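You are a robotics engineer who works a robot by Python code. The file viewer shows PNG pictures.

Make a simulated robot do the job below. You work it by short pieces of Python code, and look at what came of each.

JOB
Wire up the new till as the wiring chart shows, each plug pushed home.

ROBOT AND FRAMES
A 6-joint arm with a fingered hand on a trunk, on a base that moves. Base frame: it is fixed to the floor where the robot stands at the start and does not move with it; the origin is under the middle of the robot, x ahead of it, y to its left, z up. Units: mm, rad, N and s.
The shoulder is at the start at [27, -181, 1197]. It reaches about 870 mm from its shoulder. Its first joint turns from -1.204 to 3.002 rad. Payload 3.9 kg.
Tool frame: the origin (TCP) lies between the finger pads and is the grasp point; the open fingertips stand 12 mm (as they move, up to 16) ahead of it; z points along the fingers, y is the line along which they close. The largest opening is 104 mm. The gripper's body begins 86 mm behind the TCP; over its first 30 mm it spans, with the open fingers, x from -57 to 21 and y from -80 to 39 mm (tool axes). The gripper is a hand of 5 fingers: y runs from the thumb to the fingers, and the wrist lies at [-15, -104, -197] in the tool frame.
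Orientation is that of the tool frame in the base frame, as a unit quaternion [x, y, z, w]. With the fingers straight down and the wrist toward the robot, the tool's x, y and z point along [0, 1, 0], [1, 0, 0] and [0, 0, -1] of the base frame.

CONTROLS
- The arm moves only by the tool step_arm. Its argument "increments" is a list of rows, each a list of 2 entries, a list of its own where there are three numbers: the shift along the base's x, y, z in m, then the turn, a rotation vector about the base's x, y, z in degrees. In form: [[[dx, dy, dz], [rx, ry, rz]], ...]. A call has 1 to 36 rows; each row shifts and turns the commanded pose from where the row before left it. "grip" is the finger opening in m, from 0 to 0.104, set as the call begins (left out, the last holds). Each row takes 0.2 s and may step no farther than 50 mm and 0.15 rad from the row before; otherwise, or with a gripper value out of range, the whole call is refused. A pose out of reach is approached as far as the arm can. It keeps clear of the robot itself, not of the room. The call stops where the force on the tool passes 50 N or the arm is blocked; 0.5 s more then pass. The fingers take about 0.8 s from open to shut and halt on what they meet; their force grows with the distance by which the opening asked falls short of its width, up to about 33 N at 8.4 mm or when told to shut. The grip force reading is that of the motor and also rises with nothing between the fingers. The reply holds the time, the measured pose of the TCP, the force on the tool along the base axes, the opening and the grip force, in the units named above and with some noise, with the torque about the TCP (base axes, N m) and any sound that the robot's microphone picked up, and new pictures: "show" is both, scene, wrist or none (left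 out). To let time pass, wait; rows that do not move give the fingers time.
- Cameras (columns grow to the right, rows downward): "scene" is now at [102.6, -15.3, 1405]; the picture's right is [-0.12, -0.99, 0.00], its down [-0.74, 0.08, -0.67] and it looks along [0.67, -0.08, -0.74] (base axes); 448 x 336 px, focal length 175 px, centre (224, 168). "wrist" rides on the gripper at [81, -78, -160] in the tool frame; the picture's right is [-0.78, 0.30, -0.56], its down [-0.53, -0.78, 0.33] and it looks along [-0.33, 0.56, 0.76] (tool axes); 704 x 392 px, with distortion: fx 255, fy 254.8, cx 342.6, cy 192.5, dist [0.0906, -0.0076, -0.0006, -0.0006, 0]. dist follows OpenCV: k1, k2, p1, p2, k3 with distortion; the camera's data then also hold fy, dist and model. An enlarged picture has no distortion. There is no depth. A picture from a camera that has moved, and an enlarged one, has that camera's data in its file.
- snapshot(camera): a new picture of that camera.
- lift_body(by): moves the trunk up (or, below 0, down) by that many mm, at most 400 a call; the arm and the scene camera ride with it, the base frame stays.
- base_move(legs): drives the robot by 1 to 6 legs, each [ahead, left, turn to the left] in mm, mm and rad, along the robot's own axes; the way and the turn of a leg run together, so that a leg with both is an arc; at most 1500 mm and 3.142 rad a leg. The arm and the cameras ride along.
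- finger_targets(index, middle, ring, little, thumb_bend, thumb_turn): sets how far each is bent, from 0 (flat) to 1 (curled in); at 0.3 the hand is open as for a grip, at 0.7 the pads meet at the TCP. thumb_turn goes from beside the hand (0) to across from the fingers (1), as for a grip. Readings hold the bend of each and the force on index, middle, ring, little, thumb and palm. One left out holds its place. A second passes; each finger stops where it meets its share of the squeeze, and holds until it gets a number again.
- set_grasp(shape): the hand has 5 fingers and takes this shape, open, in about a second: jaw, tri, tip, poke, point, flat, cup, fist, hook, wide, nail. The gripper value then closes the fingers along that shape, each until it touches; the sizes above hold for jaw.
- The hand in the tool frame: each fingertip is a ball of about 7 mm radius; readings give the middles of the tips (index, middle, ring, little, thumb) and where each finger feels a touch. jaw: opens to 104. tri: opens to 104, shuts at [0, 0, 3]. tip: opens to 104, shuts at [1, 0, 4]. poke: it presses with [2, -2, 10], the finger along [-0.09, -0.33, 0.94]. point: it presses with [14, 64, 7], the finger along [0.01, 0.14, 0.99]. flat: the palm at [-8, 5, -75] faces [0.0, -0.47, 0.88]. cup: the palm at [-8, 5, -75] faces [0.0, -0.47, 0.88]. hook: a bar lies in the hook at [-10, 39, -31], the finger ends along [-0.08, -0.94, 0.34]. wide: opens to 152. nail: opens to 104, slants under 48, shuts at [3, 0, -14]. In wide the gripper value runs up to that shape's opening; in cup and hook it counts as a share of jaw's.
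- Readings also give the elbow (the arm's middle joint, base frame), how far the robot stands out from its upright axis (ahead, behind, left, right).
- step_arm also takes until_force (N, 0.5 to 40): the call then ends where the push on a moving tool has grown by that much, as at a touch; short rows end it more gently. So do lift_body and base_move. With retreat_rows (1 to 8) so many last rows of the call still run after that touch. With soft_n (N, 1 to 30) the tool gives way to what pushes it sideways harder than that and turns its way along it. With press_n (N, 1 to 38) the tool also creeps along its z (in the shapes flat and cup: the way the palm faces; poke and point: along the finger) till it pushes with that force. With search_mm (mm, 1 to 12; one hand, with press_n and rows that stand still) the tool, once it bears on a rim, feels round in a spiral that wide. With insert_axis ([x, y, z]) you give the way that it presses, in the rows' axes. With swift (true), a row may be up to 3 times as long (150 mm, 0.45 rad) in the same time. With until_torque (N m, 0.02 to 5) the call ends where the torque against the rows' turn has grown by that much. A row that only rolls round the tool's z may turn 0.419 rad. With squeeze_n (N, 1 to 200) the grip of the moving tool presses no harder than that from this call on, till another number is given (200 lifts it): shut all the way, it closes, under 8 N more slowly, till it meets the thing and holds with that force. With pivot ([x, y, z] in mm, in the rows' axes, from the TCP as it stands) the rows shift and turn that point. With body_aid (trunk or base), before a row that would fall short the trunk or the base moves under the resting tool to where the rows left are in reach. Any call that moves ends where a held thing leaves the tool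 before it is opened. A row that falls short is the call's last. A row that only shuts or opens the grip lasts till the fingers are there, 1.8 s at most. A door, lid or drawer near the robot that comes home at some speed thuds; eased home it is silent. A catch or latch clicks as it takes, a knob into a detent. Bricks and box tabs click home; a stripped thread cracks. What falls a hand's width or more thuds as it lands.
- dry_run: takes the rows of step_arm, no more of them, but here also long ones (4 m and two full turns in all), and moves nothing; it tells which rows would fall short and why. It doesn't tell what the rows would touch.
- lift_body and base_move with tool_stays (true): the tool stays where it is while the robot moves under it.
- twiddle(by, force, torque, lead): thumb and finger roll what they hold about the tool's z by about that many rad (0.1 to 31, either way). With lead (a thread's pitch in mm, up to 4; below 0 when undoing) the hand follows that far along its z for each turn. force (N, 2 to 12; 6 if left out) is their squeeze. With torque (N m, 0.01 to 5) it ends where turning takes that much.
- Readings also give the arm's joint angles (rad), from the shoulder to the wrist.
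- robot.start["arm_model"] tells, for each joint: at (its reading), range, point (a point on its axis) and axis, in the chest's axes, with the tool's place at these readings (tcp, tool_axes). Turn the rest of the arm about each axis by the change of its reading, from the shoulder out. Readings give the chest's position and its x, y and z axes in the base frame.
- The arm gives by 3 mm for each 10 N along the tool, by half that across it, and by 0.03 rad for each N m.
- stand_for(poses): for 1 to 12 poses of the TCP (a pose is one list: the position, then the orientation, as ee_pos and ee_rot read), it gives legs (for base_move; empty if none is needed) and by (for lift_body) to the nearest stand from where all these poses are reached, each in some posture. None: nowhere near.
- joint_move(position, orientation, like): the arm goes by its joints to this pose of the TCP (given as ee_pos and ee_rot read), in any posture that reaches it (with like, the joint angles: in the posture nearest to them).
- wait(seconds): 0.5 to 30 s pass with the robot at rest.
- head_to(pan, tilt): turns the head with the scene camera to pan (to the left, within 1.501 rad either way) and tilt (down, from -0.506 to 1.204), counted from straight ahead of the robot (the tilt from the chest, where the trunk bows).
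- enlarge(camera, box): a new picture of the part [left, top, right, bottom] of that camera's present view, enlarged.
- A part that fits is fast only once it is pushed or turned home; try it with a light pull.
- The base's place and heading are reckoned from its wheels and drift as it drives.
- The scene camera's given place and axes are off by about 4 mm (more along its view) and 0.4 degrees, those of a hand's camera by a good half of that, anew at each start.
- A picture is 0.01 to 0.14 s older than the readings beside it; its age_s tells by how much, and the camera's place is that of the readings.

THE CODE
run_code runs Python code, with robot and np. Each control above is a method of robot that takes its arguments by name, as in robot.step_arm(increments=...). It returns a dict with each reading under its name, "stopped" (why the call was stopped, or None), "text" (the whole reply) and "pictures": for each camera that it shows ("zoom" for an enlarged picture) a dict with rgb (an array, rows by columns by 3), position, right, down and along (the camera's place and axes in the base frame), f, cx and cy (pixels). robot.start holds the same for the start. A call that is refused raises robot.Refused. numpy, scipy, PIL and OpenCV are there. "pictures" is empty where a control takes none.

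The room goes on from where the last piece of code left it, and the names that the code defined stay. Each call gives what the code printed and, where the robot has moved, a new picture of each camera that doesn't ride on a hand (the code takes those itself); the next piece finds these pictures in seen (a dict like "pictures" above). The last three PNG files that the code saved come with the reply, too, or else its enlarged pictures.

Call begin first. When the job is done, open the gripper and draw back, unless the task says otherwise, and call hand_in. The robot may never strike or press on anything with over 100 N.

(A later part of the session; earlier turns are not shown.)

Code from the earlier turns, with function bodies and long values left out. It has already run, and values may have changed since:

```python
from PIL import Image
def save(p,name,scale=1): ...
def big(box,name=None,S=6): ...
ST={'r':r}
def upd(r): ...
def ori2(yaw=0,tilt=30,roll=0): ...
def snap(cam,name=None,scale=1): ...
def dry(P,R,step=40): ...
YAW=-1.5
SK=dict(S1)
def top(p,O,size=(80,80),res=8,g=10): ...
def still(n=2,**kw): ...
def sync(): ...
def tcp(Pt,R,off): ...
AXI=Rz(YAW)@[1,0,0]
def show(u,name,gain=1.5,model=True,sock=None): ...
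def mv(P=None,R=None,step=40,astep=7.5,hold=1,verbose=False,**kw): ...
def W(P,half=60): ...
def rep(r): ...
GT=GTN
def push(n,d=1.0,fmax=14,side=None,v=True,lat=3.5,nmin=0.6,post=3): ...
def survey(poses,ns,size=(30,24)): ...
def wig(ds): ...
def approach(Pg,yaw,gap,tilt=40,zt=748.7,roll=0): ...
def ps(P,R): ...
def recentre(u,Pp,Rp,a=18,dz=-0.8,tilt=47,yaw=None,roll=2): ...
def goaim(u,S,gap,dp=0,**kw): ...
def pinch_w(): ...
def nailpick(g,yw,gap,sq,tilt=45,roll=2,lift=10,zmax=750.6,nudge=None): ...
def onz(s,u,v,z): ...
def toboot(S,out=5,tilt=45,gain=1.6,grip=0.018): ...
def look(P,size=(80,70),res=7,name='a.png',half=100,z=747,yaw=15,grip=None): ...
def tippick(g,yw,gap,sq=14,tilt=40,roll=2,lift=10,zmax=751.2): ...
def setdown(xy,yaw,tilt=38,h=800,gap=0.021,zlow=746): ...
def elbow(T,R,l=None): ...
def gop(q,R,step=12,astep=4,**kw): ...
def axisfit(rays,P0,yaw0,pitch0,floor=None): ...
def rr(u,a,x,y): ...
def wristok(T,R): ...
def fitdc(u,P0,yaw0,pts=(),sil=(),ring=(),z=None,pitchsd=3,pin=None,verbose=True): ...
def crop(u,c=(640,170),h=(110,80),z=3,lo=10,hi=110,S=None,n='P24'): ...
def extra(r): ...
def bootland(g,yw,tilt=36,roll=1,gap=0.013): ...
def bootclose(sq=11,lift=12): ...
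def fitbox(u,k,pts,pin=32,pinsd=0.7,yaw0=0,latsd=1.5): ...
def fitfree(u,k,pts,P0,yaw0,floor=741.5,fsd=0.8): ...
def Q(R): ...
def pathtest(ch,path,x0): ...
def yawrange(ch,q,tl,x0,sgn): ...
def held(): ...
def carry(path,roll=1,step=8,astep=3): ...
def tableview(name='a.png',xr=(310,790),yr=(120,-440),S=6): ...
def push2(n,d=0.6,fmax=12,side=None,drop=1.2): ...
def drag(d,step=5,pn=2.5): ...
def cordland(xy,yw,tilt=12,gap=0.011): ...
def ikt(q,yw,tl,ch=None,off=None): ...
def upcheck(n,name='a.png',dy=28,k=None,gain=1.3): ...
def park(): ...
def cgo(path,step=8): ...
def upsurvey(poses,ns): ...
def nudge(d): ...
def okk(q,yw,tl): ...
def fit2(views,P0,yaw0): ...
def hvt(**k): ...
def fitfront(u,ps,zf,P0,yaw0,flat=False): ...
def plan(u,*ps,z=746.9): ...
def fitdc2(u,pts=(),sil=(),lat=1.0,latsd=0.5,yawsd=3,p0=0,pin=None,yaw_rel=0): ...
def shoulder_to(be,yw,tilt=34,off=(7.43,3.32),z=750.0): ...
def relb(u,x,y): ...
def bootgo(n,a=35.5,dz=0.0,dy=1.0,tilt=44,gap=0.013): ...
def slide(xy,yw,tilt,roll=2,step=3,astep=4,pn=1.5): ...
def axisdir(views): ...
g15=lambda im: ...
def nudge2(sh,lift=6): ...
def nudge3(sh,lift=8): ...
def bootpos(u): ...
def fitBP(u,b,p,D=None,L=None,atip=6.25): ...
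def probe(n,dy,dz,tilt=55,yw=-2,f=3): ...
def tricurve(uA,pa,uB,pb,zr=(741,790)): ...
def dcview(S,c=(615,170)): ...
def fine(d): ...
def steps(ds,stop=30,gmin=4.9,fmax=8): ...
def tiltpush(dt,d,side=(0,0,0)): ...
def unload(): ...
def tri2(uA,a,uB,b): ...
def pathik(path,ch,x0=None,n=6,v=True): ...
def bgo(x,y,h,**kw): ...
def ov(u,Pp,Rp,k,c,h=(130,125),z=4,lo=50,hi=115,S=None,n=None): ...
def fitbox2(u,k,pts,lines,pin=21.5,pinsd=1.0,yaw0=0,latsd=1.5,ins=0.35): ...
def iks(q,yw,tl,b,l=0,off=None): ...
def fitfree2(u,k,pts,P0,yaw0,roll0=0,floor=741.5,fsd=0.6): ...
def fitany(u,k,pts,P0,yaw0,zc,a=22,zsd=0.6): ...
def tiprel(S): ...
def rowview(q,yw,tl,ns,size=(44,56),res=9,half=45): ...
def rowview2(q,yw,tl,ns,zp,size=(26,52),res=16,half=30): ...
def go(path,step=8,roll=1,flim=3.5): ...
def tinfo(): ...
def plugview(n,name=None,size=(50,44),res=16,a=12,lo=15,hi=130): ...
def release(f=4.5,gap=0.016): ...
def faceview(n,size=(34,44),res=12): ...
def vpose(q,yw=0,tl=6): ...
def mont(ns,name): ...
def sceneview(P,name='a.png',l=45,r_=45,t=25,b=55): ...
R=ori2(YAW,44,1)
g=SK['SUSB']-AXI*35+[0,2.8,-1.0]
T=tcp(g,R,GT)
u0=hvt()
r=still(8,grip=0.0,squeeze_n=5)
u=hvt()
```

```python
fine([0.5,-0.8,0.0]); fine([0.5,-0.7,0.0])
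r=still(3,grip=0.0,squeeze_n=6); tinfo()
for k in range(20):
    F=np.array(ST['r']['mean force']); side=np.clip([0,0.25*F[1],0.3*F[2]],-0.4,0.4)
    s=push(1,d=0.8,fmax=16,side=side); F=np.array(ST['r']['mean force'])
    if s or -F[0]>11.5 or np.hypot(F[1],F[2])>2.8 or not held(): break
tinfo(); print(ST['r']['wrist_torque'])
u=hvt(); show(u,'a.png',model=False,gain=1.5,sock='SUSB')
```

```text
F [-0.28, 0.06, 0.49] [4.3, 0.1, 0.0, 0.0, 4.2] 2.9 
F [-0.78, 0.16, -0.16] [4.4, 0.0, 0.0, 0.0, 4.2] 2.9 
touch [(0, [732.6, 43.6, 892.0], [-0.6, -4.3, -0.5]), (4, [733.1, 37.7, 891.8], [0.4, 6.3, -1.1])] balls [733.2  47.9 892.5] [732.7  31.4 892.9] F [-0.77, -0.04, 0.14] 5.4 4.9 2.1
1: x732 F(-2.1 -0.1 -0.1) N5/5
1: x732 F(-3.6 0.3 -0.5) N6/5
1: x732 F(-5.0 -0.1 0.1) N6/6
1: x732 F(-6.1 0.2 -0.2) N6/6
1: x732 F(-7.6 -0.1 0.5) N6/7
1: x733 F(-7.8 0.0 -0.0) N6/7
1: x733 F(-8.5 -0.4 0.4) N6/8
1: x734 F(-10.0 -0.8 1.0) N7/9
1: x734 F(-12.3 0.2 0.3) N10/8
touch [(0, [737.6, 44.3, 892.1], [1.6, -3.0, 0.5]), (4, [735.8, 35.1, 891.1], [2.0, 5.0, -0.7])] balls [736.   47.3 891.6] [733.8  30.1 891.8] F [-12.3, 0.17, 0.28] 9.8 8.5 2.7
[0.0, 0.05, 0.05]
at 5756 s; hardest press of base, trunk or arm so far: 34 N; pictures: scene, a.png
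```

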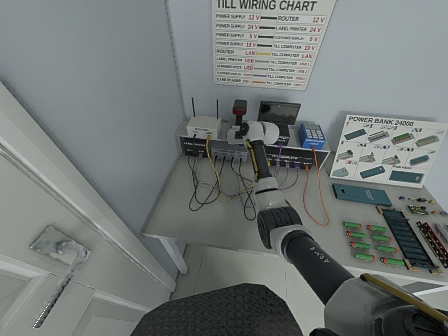

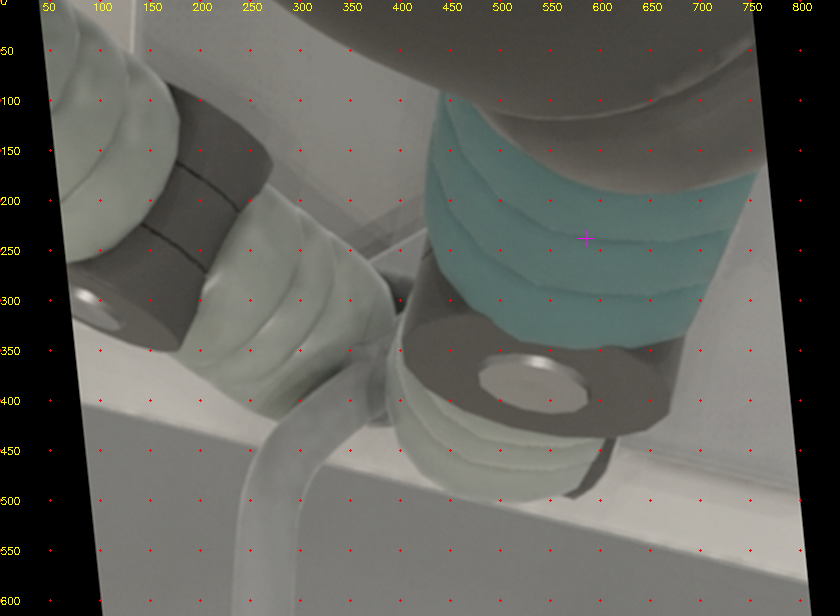

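```python
release(f=4.0,gap=0.016)
R=ori2(YAW,44,1); g=SK['SUSB']-AXI*42+[0,3,18]; T=tcp(g,R,GT)
r=mv(T,R,step=2,until_force=2.5); rep(r)
go([((700,45,945),-2,40),((675,70,965),0,20)],step=10)
if vpose((690,112,965)):
    for n in ['SUSB','S5','S24','S12']: faceview(n)
mont(['S12','S24','S5','SUSB'],'a.png')
```

```text
eased [-2.21, 0.13, 0.06]
touch [] balls [736.5  52.8 893.5] [734.6  22.  893.5] F [-0.4, 0.08, -0.21] 0.0 0.1 17.0
pos [721.8, 42.0, 913.9] F [-0.5, 0.7, -0.1] gap 17.0 ff [0.0, 0.1, 0.0, 0.1, 0.0] mid [724.13  41.89 911.57]  
(700, 45, 945) [-0.21  0.17 -0.16] [0.0, 0.0, 0.0, 0.0, 0.0, 0.1]  
(675, 70, 965) [ 0.07 -0.05 -0.04] [0.0, 0.0, 0.1, 0.0, 0.1, 0.0]  
(690, 112, 965) [-0.08, -0.25, 0.3] 
SUSB theta 37.4 dy -11
S5 theta 26.5 dy -24
S24 theta 26.5 dy -69
S12 theta 26.5 dy -113
at 5770 s; hardest press of base, trunk or arm so far: 34 N; pictures: scene, a.png
```

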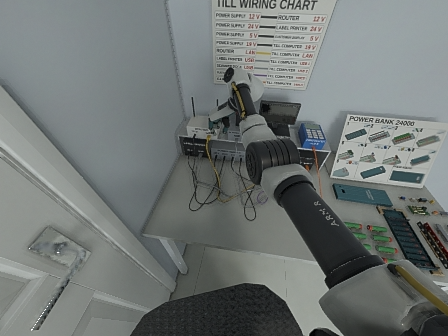

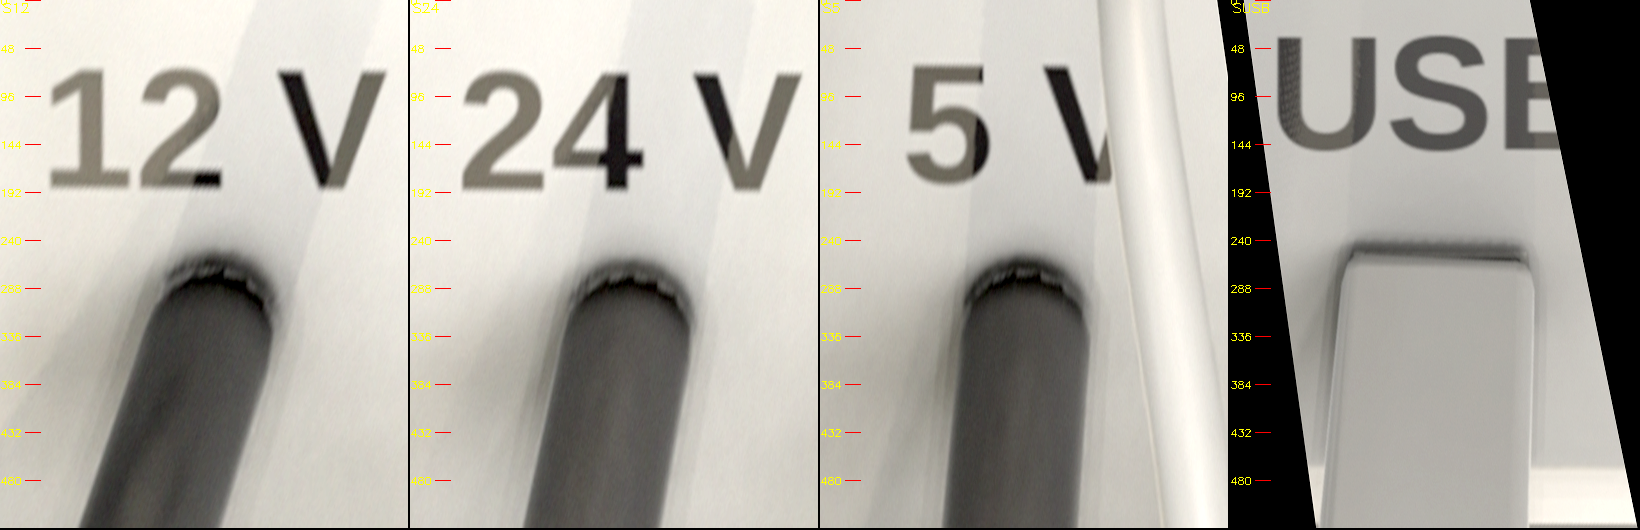

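```python
vpose((600,40,985),0,20)
R=ori2(-10,30,0)
for q in [(520,-150,1000),(450,-330,1010)]:
    T=tcp(q,R,GT); t=dry(T,R); print(q,t[:100])
    if 'short' not in t: r=mv(T,R,step=25,astep=5); print(r['ee_pos'],r['wrist_force'],r['stopped'],r['elbow'])
r=still(5,grip=0.104,squeeze_n=200); print(r['finger_gap'])
u=tableview('a.png',xr=(360,790),yr=(340,-420),S=7)
s=snap('scene'); u2=big([205,0,335,100],'b.png',7)
```

```text
(600, 40, 985) [0.04, 0.42, 0.25] 
(520, -150, 1000) every row is in reach
[520.8, -147.0, 1004.4] [0.4, -0.2, 0.1] None [191.2, -451.0, 1124.7]
(450, -330, 1010) would fall short: row 1, 2, 3, 4, 5 (row 1: the arm can't take that pose from this posture; short by
98.1
at 5785 s; hardest press of base, trunk or arm so far: 34 N; pictures: scene, a.png, b.png
```

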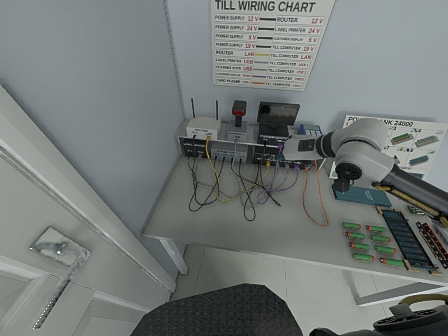

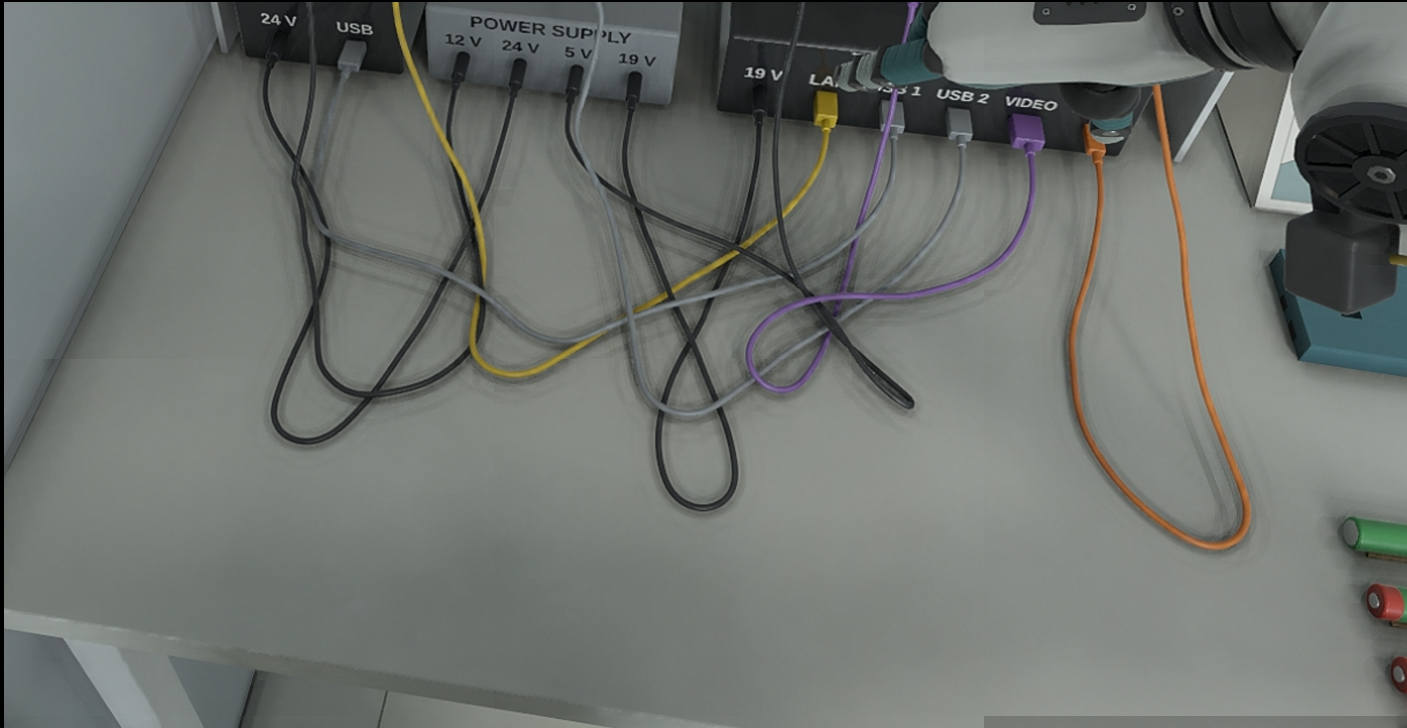

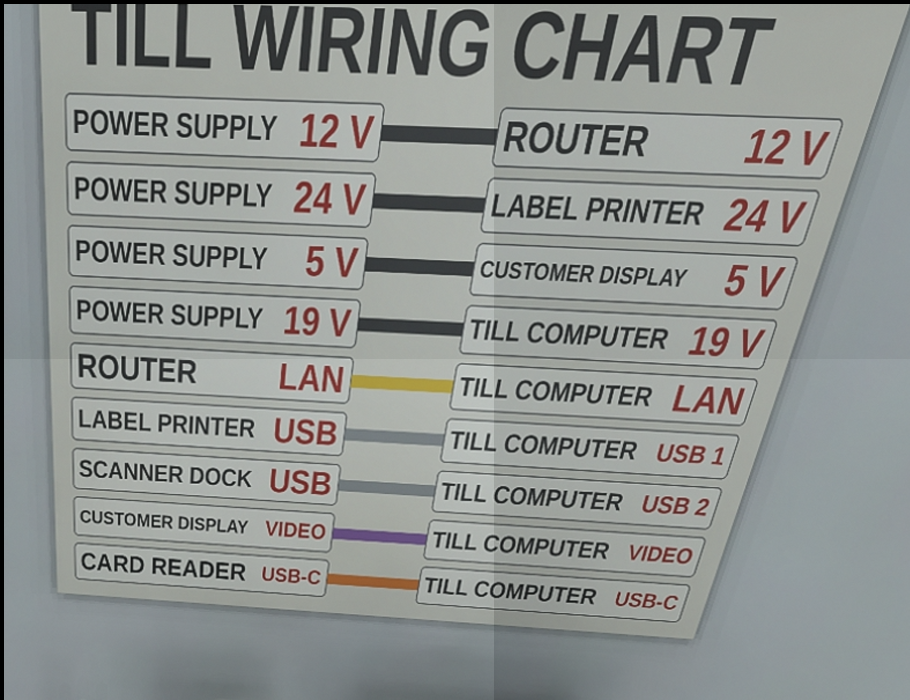

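```python
R=ori2(0,20,1)
for q in [(520,20,960),(520,170,900)]:
    T=tcp(q,R,GT); t=dry(T,R); print(q,t[:100])
    if 'short' not in t: r=mv(T,R,step=25,astep=5,grip=0.02); print(r['ee_pos'],r['wrist_force'],r['stopped'])
upd(robot.wait(seconds=0.6))
p=snap('wrist','b.png',2)
z=W(np.array([590,210,750.]),150)
if z is not None:
    im=top(z,[590,200,748],size=(260,330),res=3,g=0); Image.fromarray(np.clip(im*1.6,0,255).astype(np.uint8)).save('a.png')
```

```text
(520, 20, 960) every row is in reach
[518.9, 21.4, 962.7] [-1.1, -0.4, -1.0] None
(520, 170, 900) would fall short: row 3, 4, 5 (row 3: the arm would meet the robot's body; short by 18.0 mm and 0.0
at 5790 s; hardest press of base, trunk or arm so far: 34 N; pictures: scene, b.png, a.png
```

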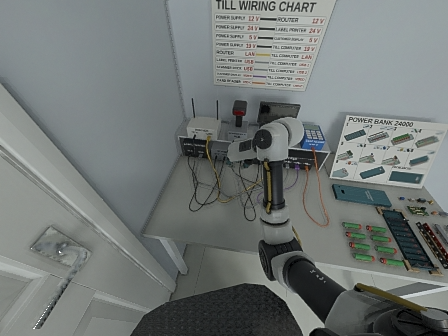

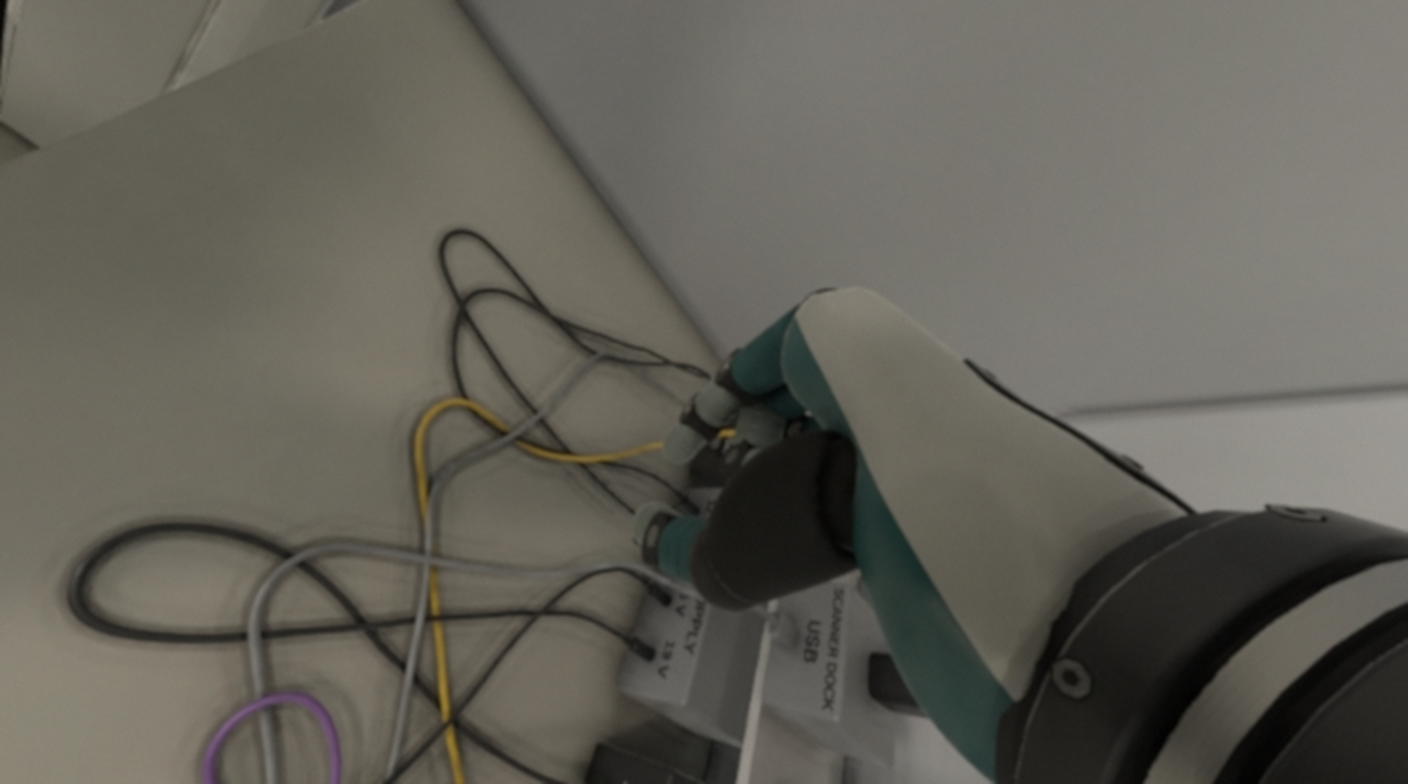

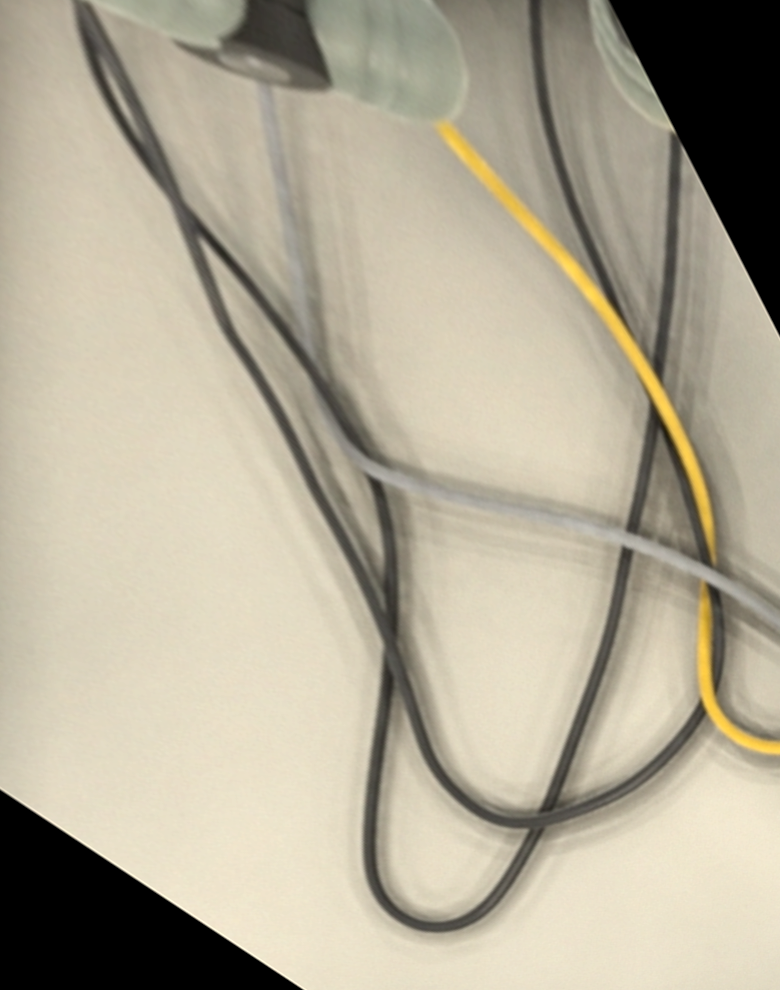

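```python
R=ori2(-5,30,0); T=tcp((500,-90,1030),R,GT); t=dry(T,R); print(t[:100])
if 'short' not in t: r=mv(T,R,step=25,astep=5,grip=0.104)
r=upd(robot.set_grasp(shape='jaw')); r=still(4,grip=0.104); print(r['finger_gap'],r['ee_pos'],r['mean force'],r['finger forces'])
r=upd(robot.wait(seconds=3)); print(extra(r))
u=big([165,85,447,290],'a.png',5)
save(robot.start['pictures']['scene'] if 'pictures' in robot.start else robot.start['scene'],'b.png',2)
```

```text
every row is in reach
95.3 [498.3, -87.2, 1030.6] [-0.03, 0.26, -0.18] [0.0, 0.0, 0.0, 0.0, 0.1, 0.1]
[]
at 5801 s; hardest press of base, trunk or arm so far: 34 N; pictures: scene, a.png, b.png
```

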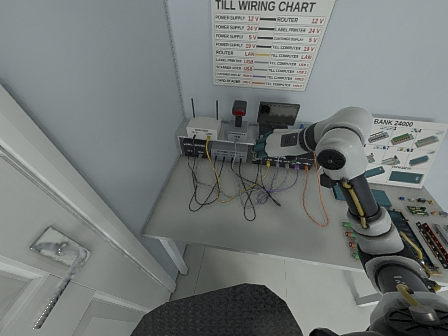

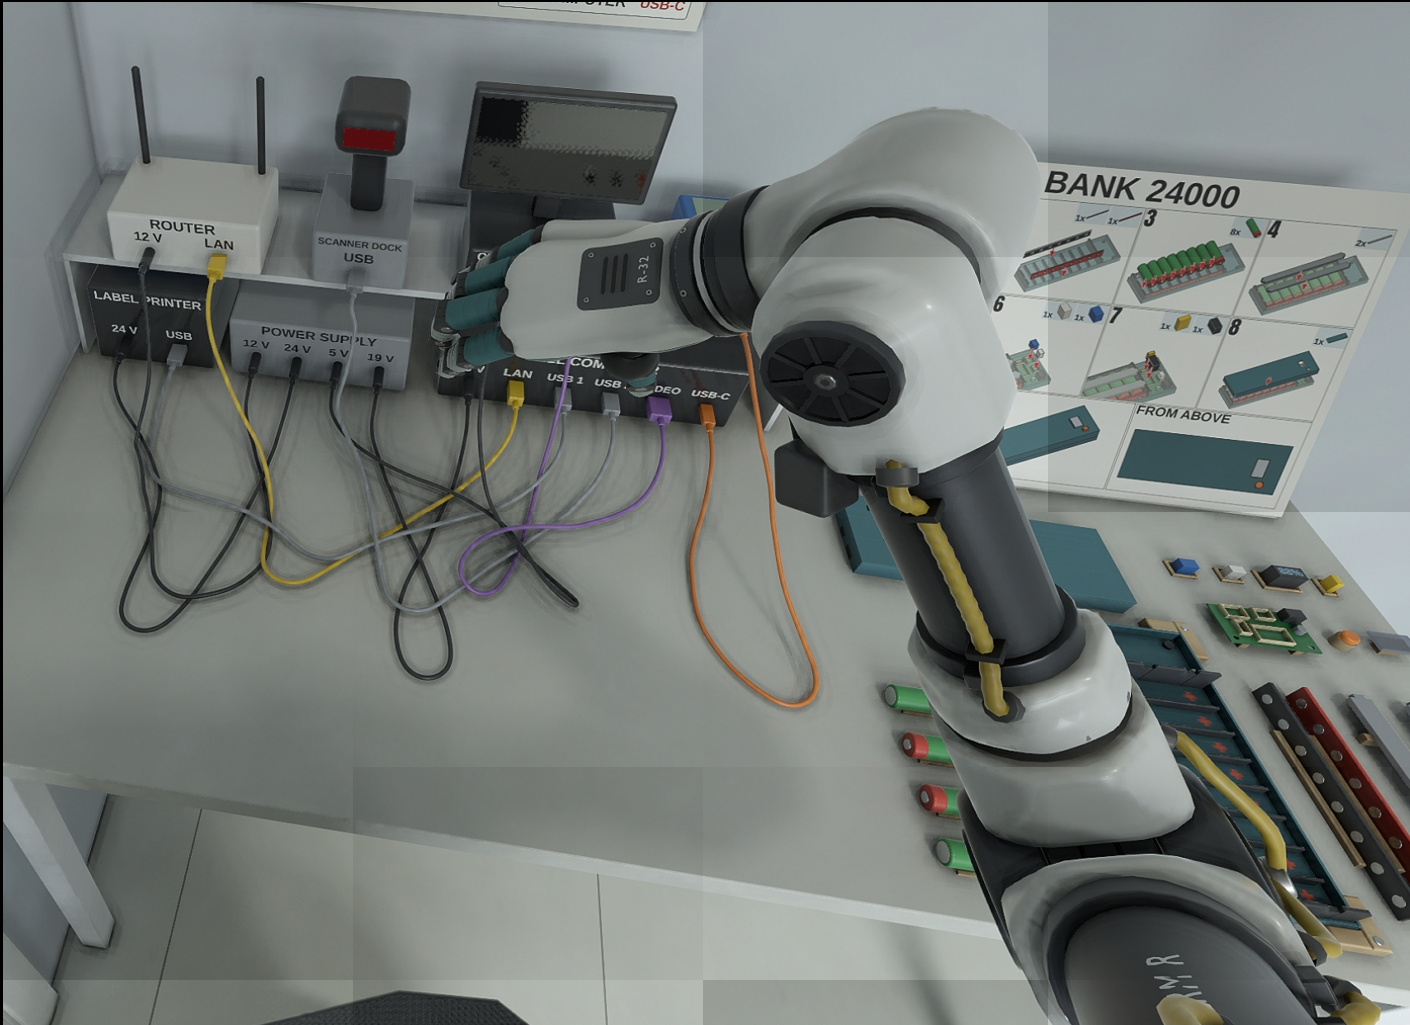

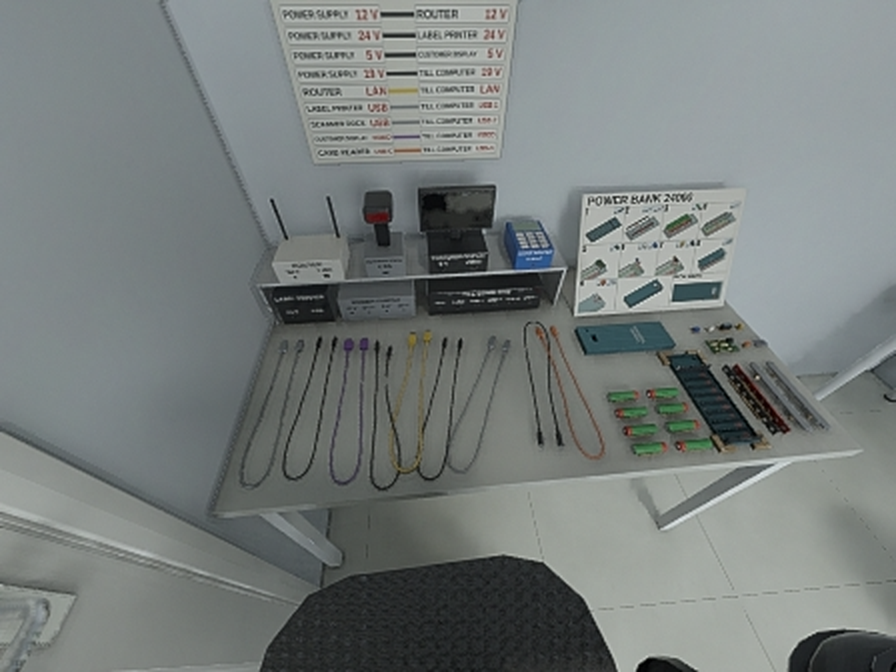

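Request:
hand_in()

```text
Handed in.
```

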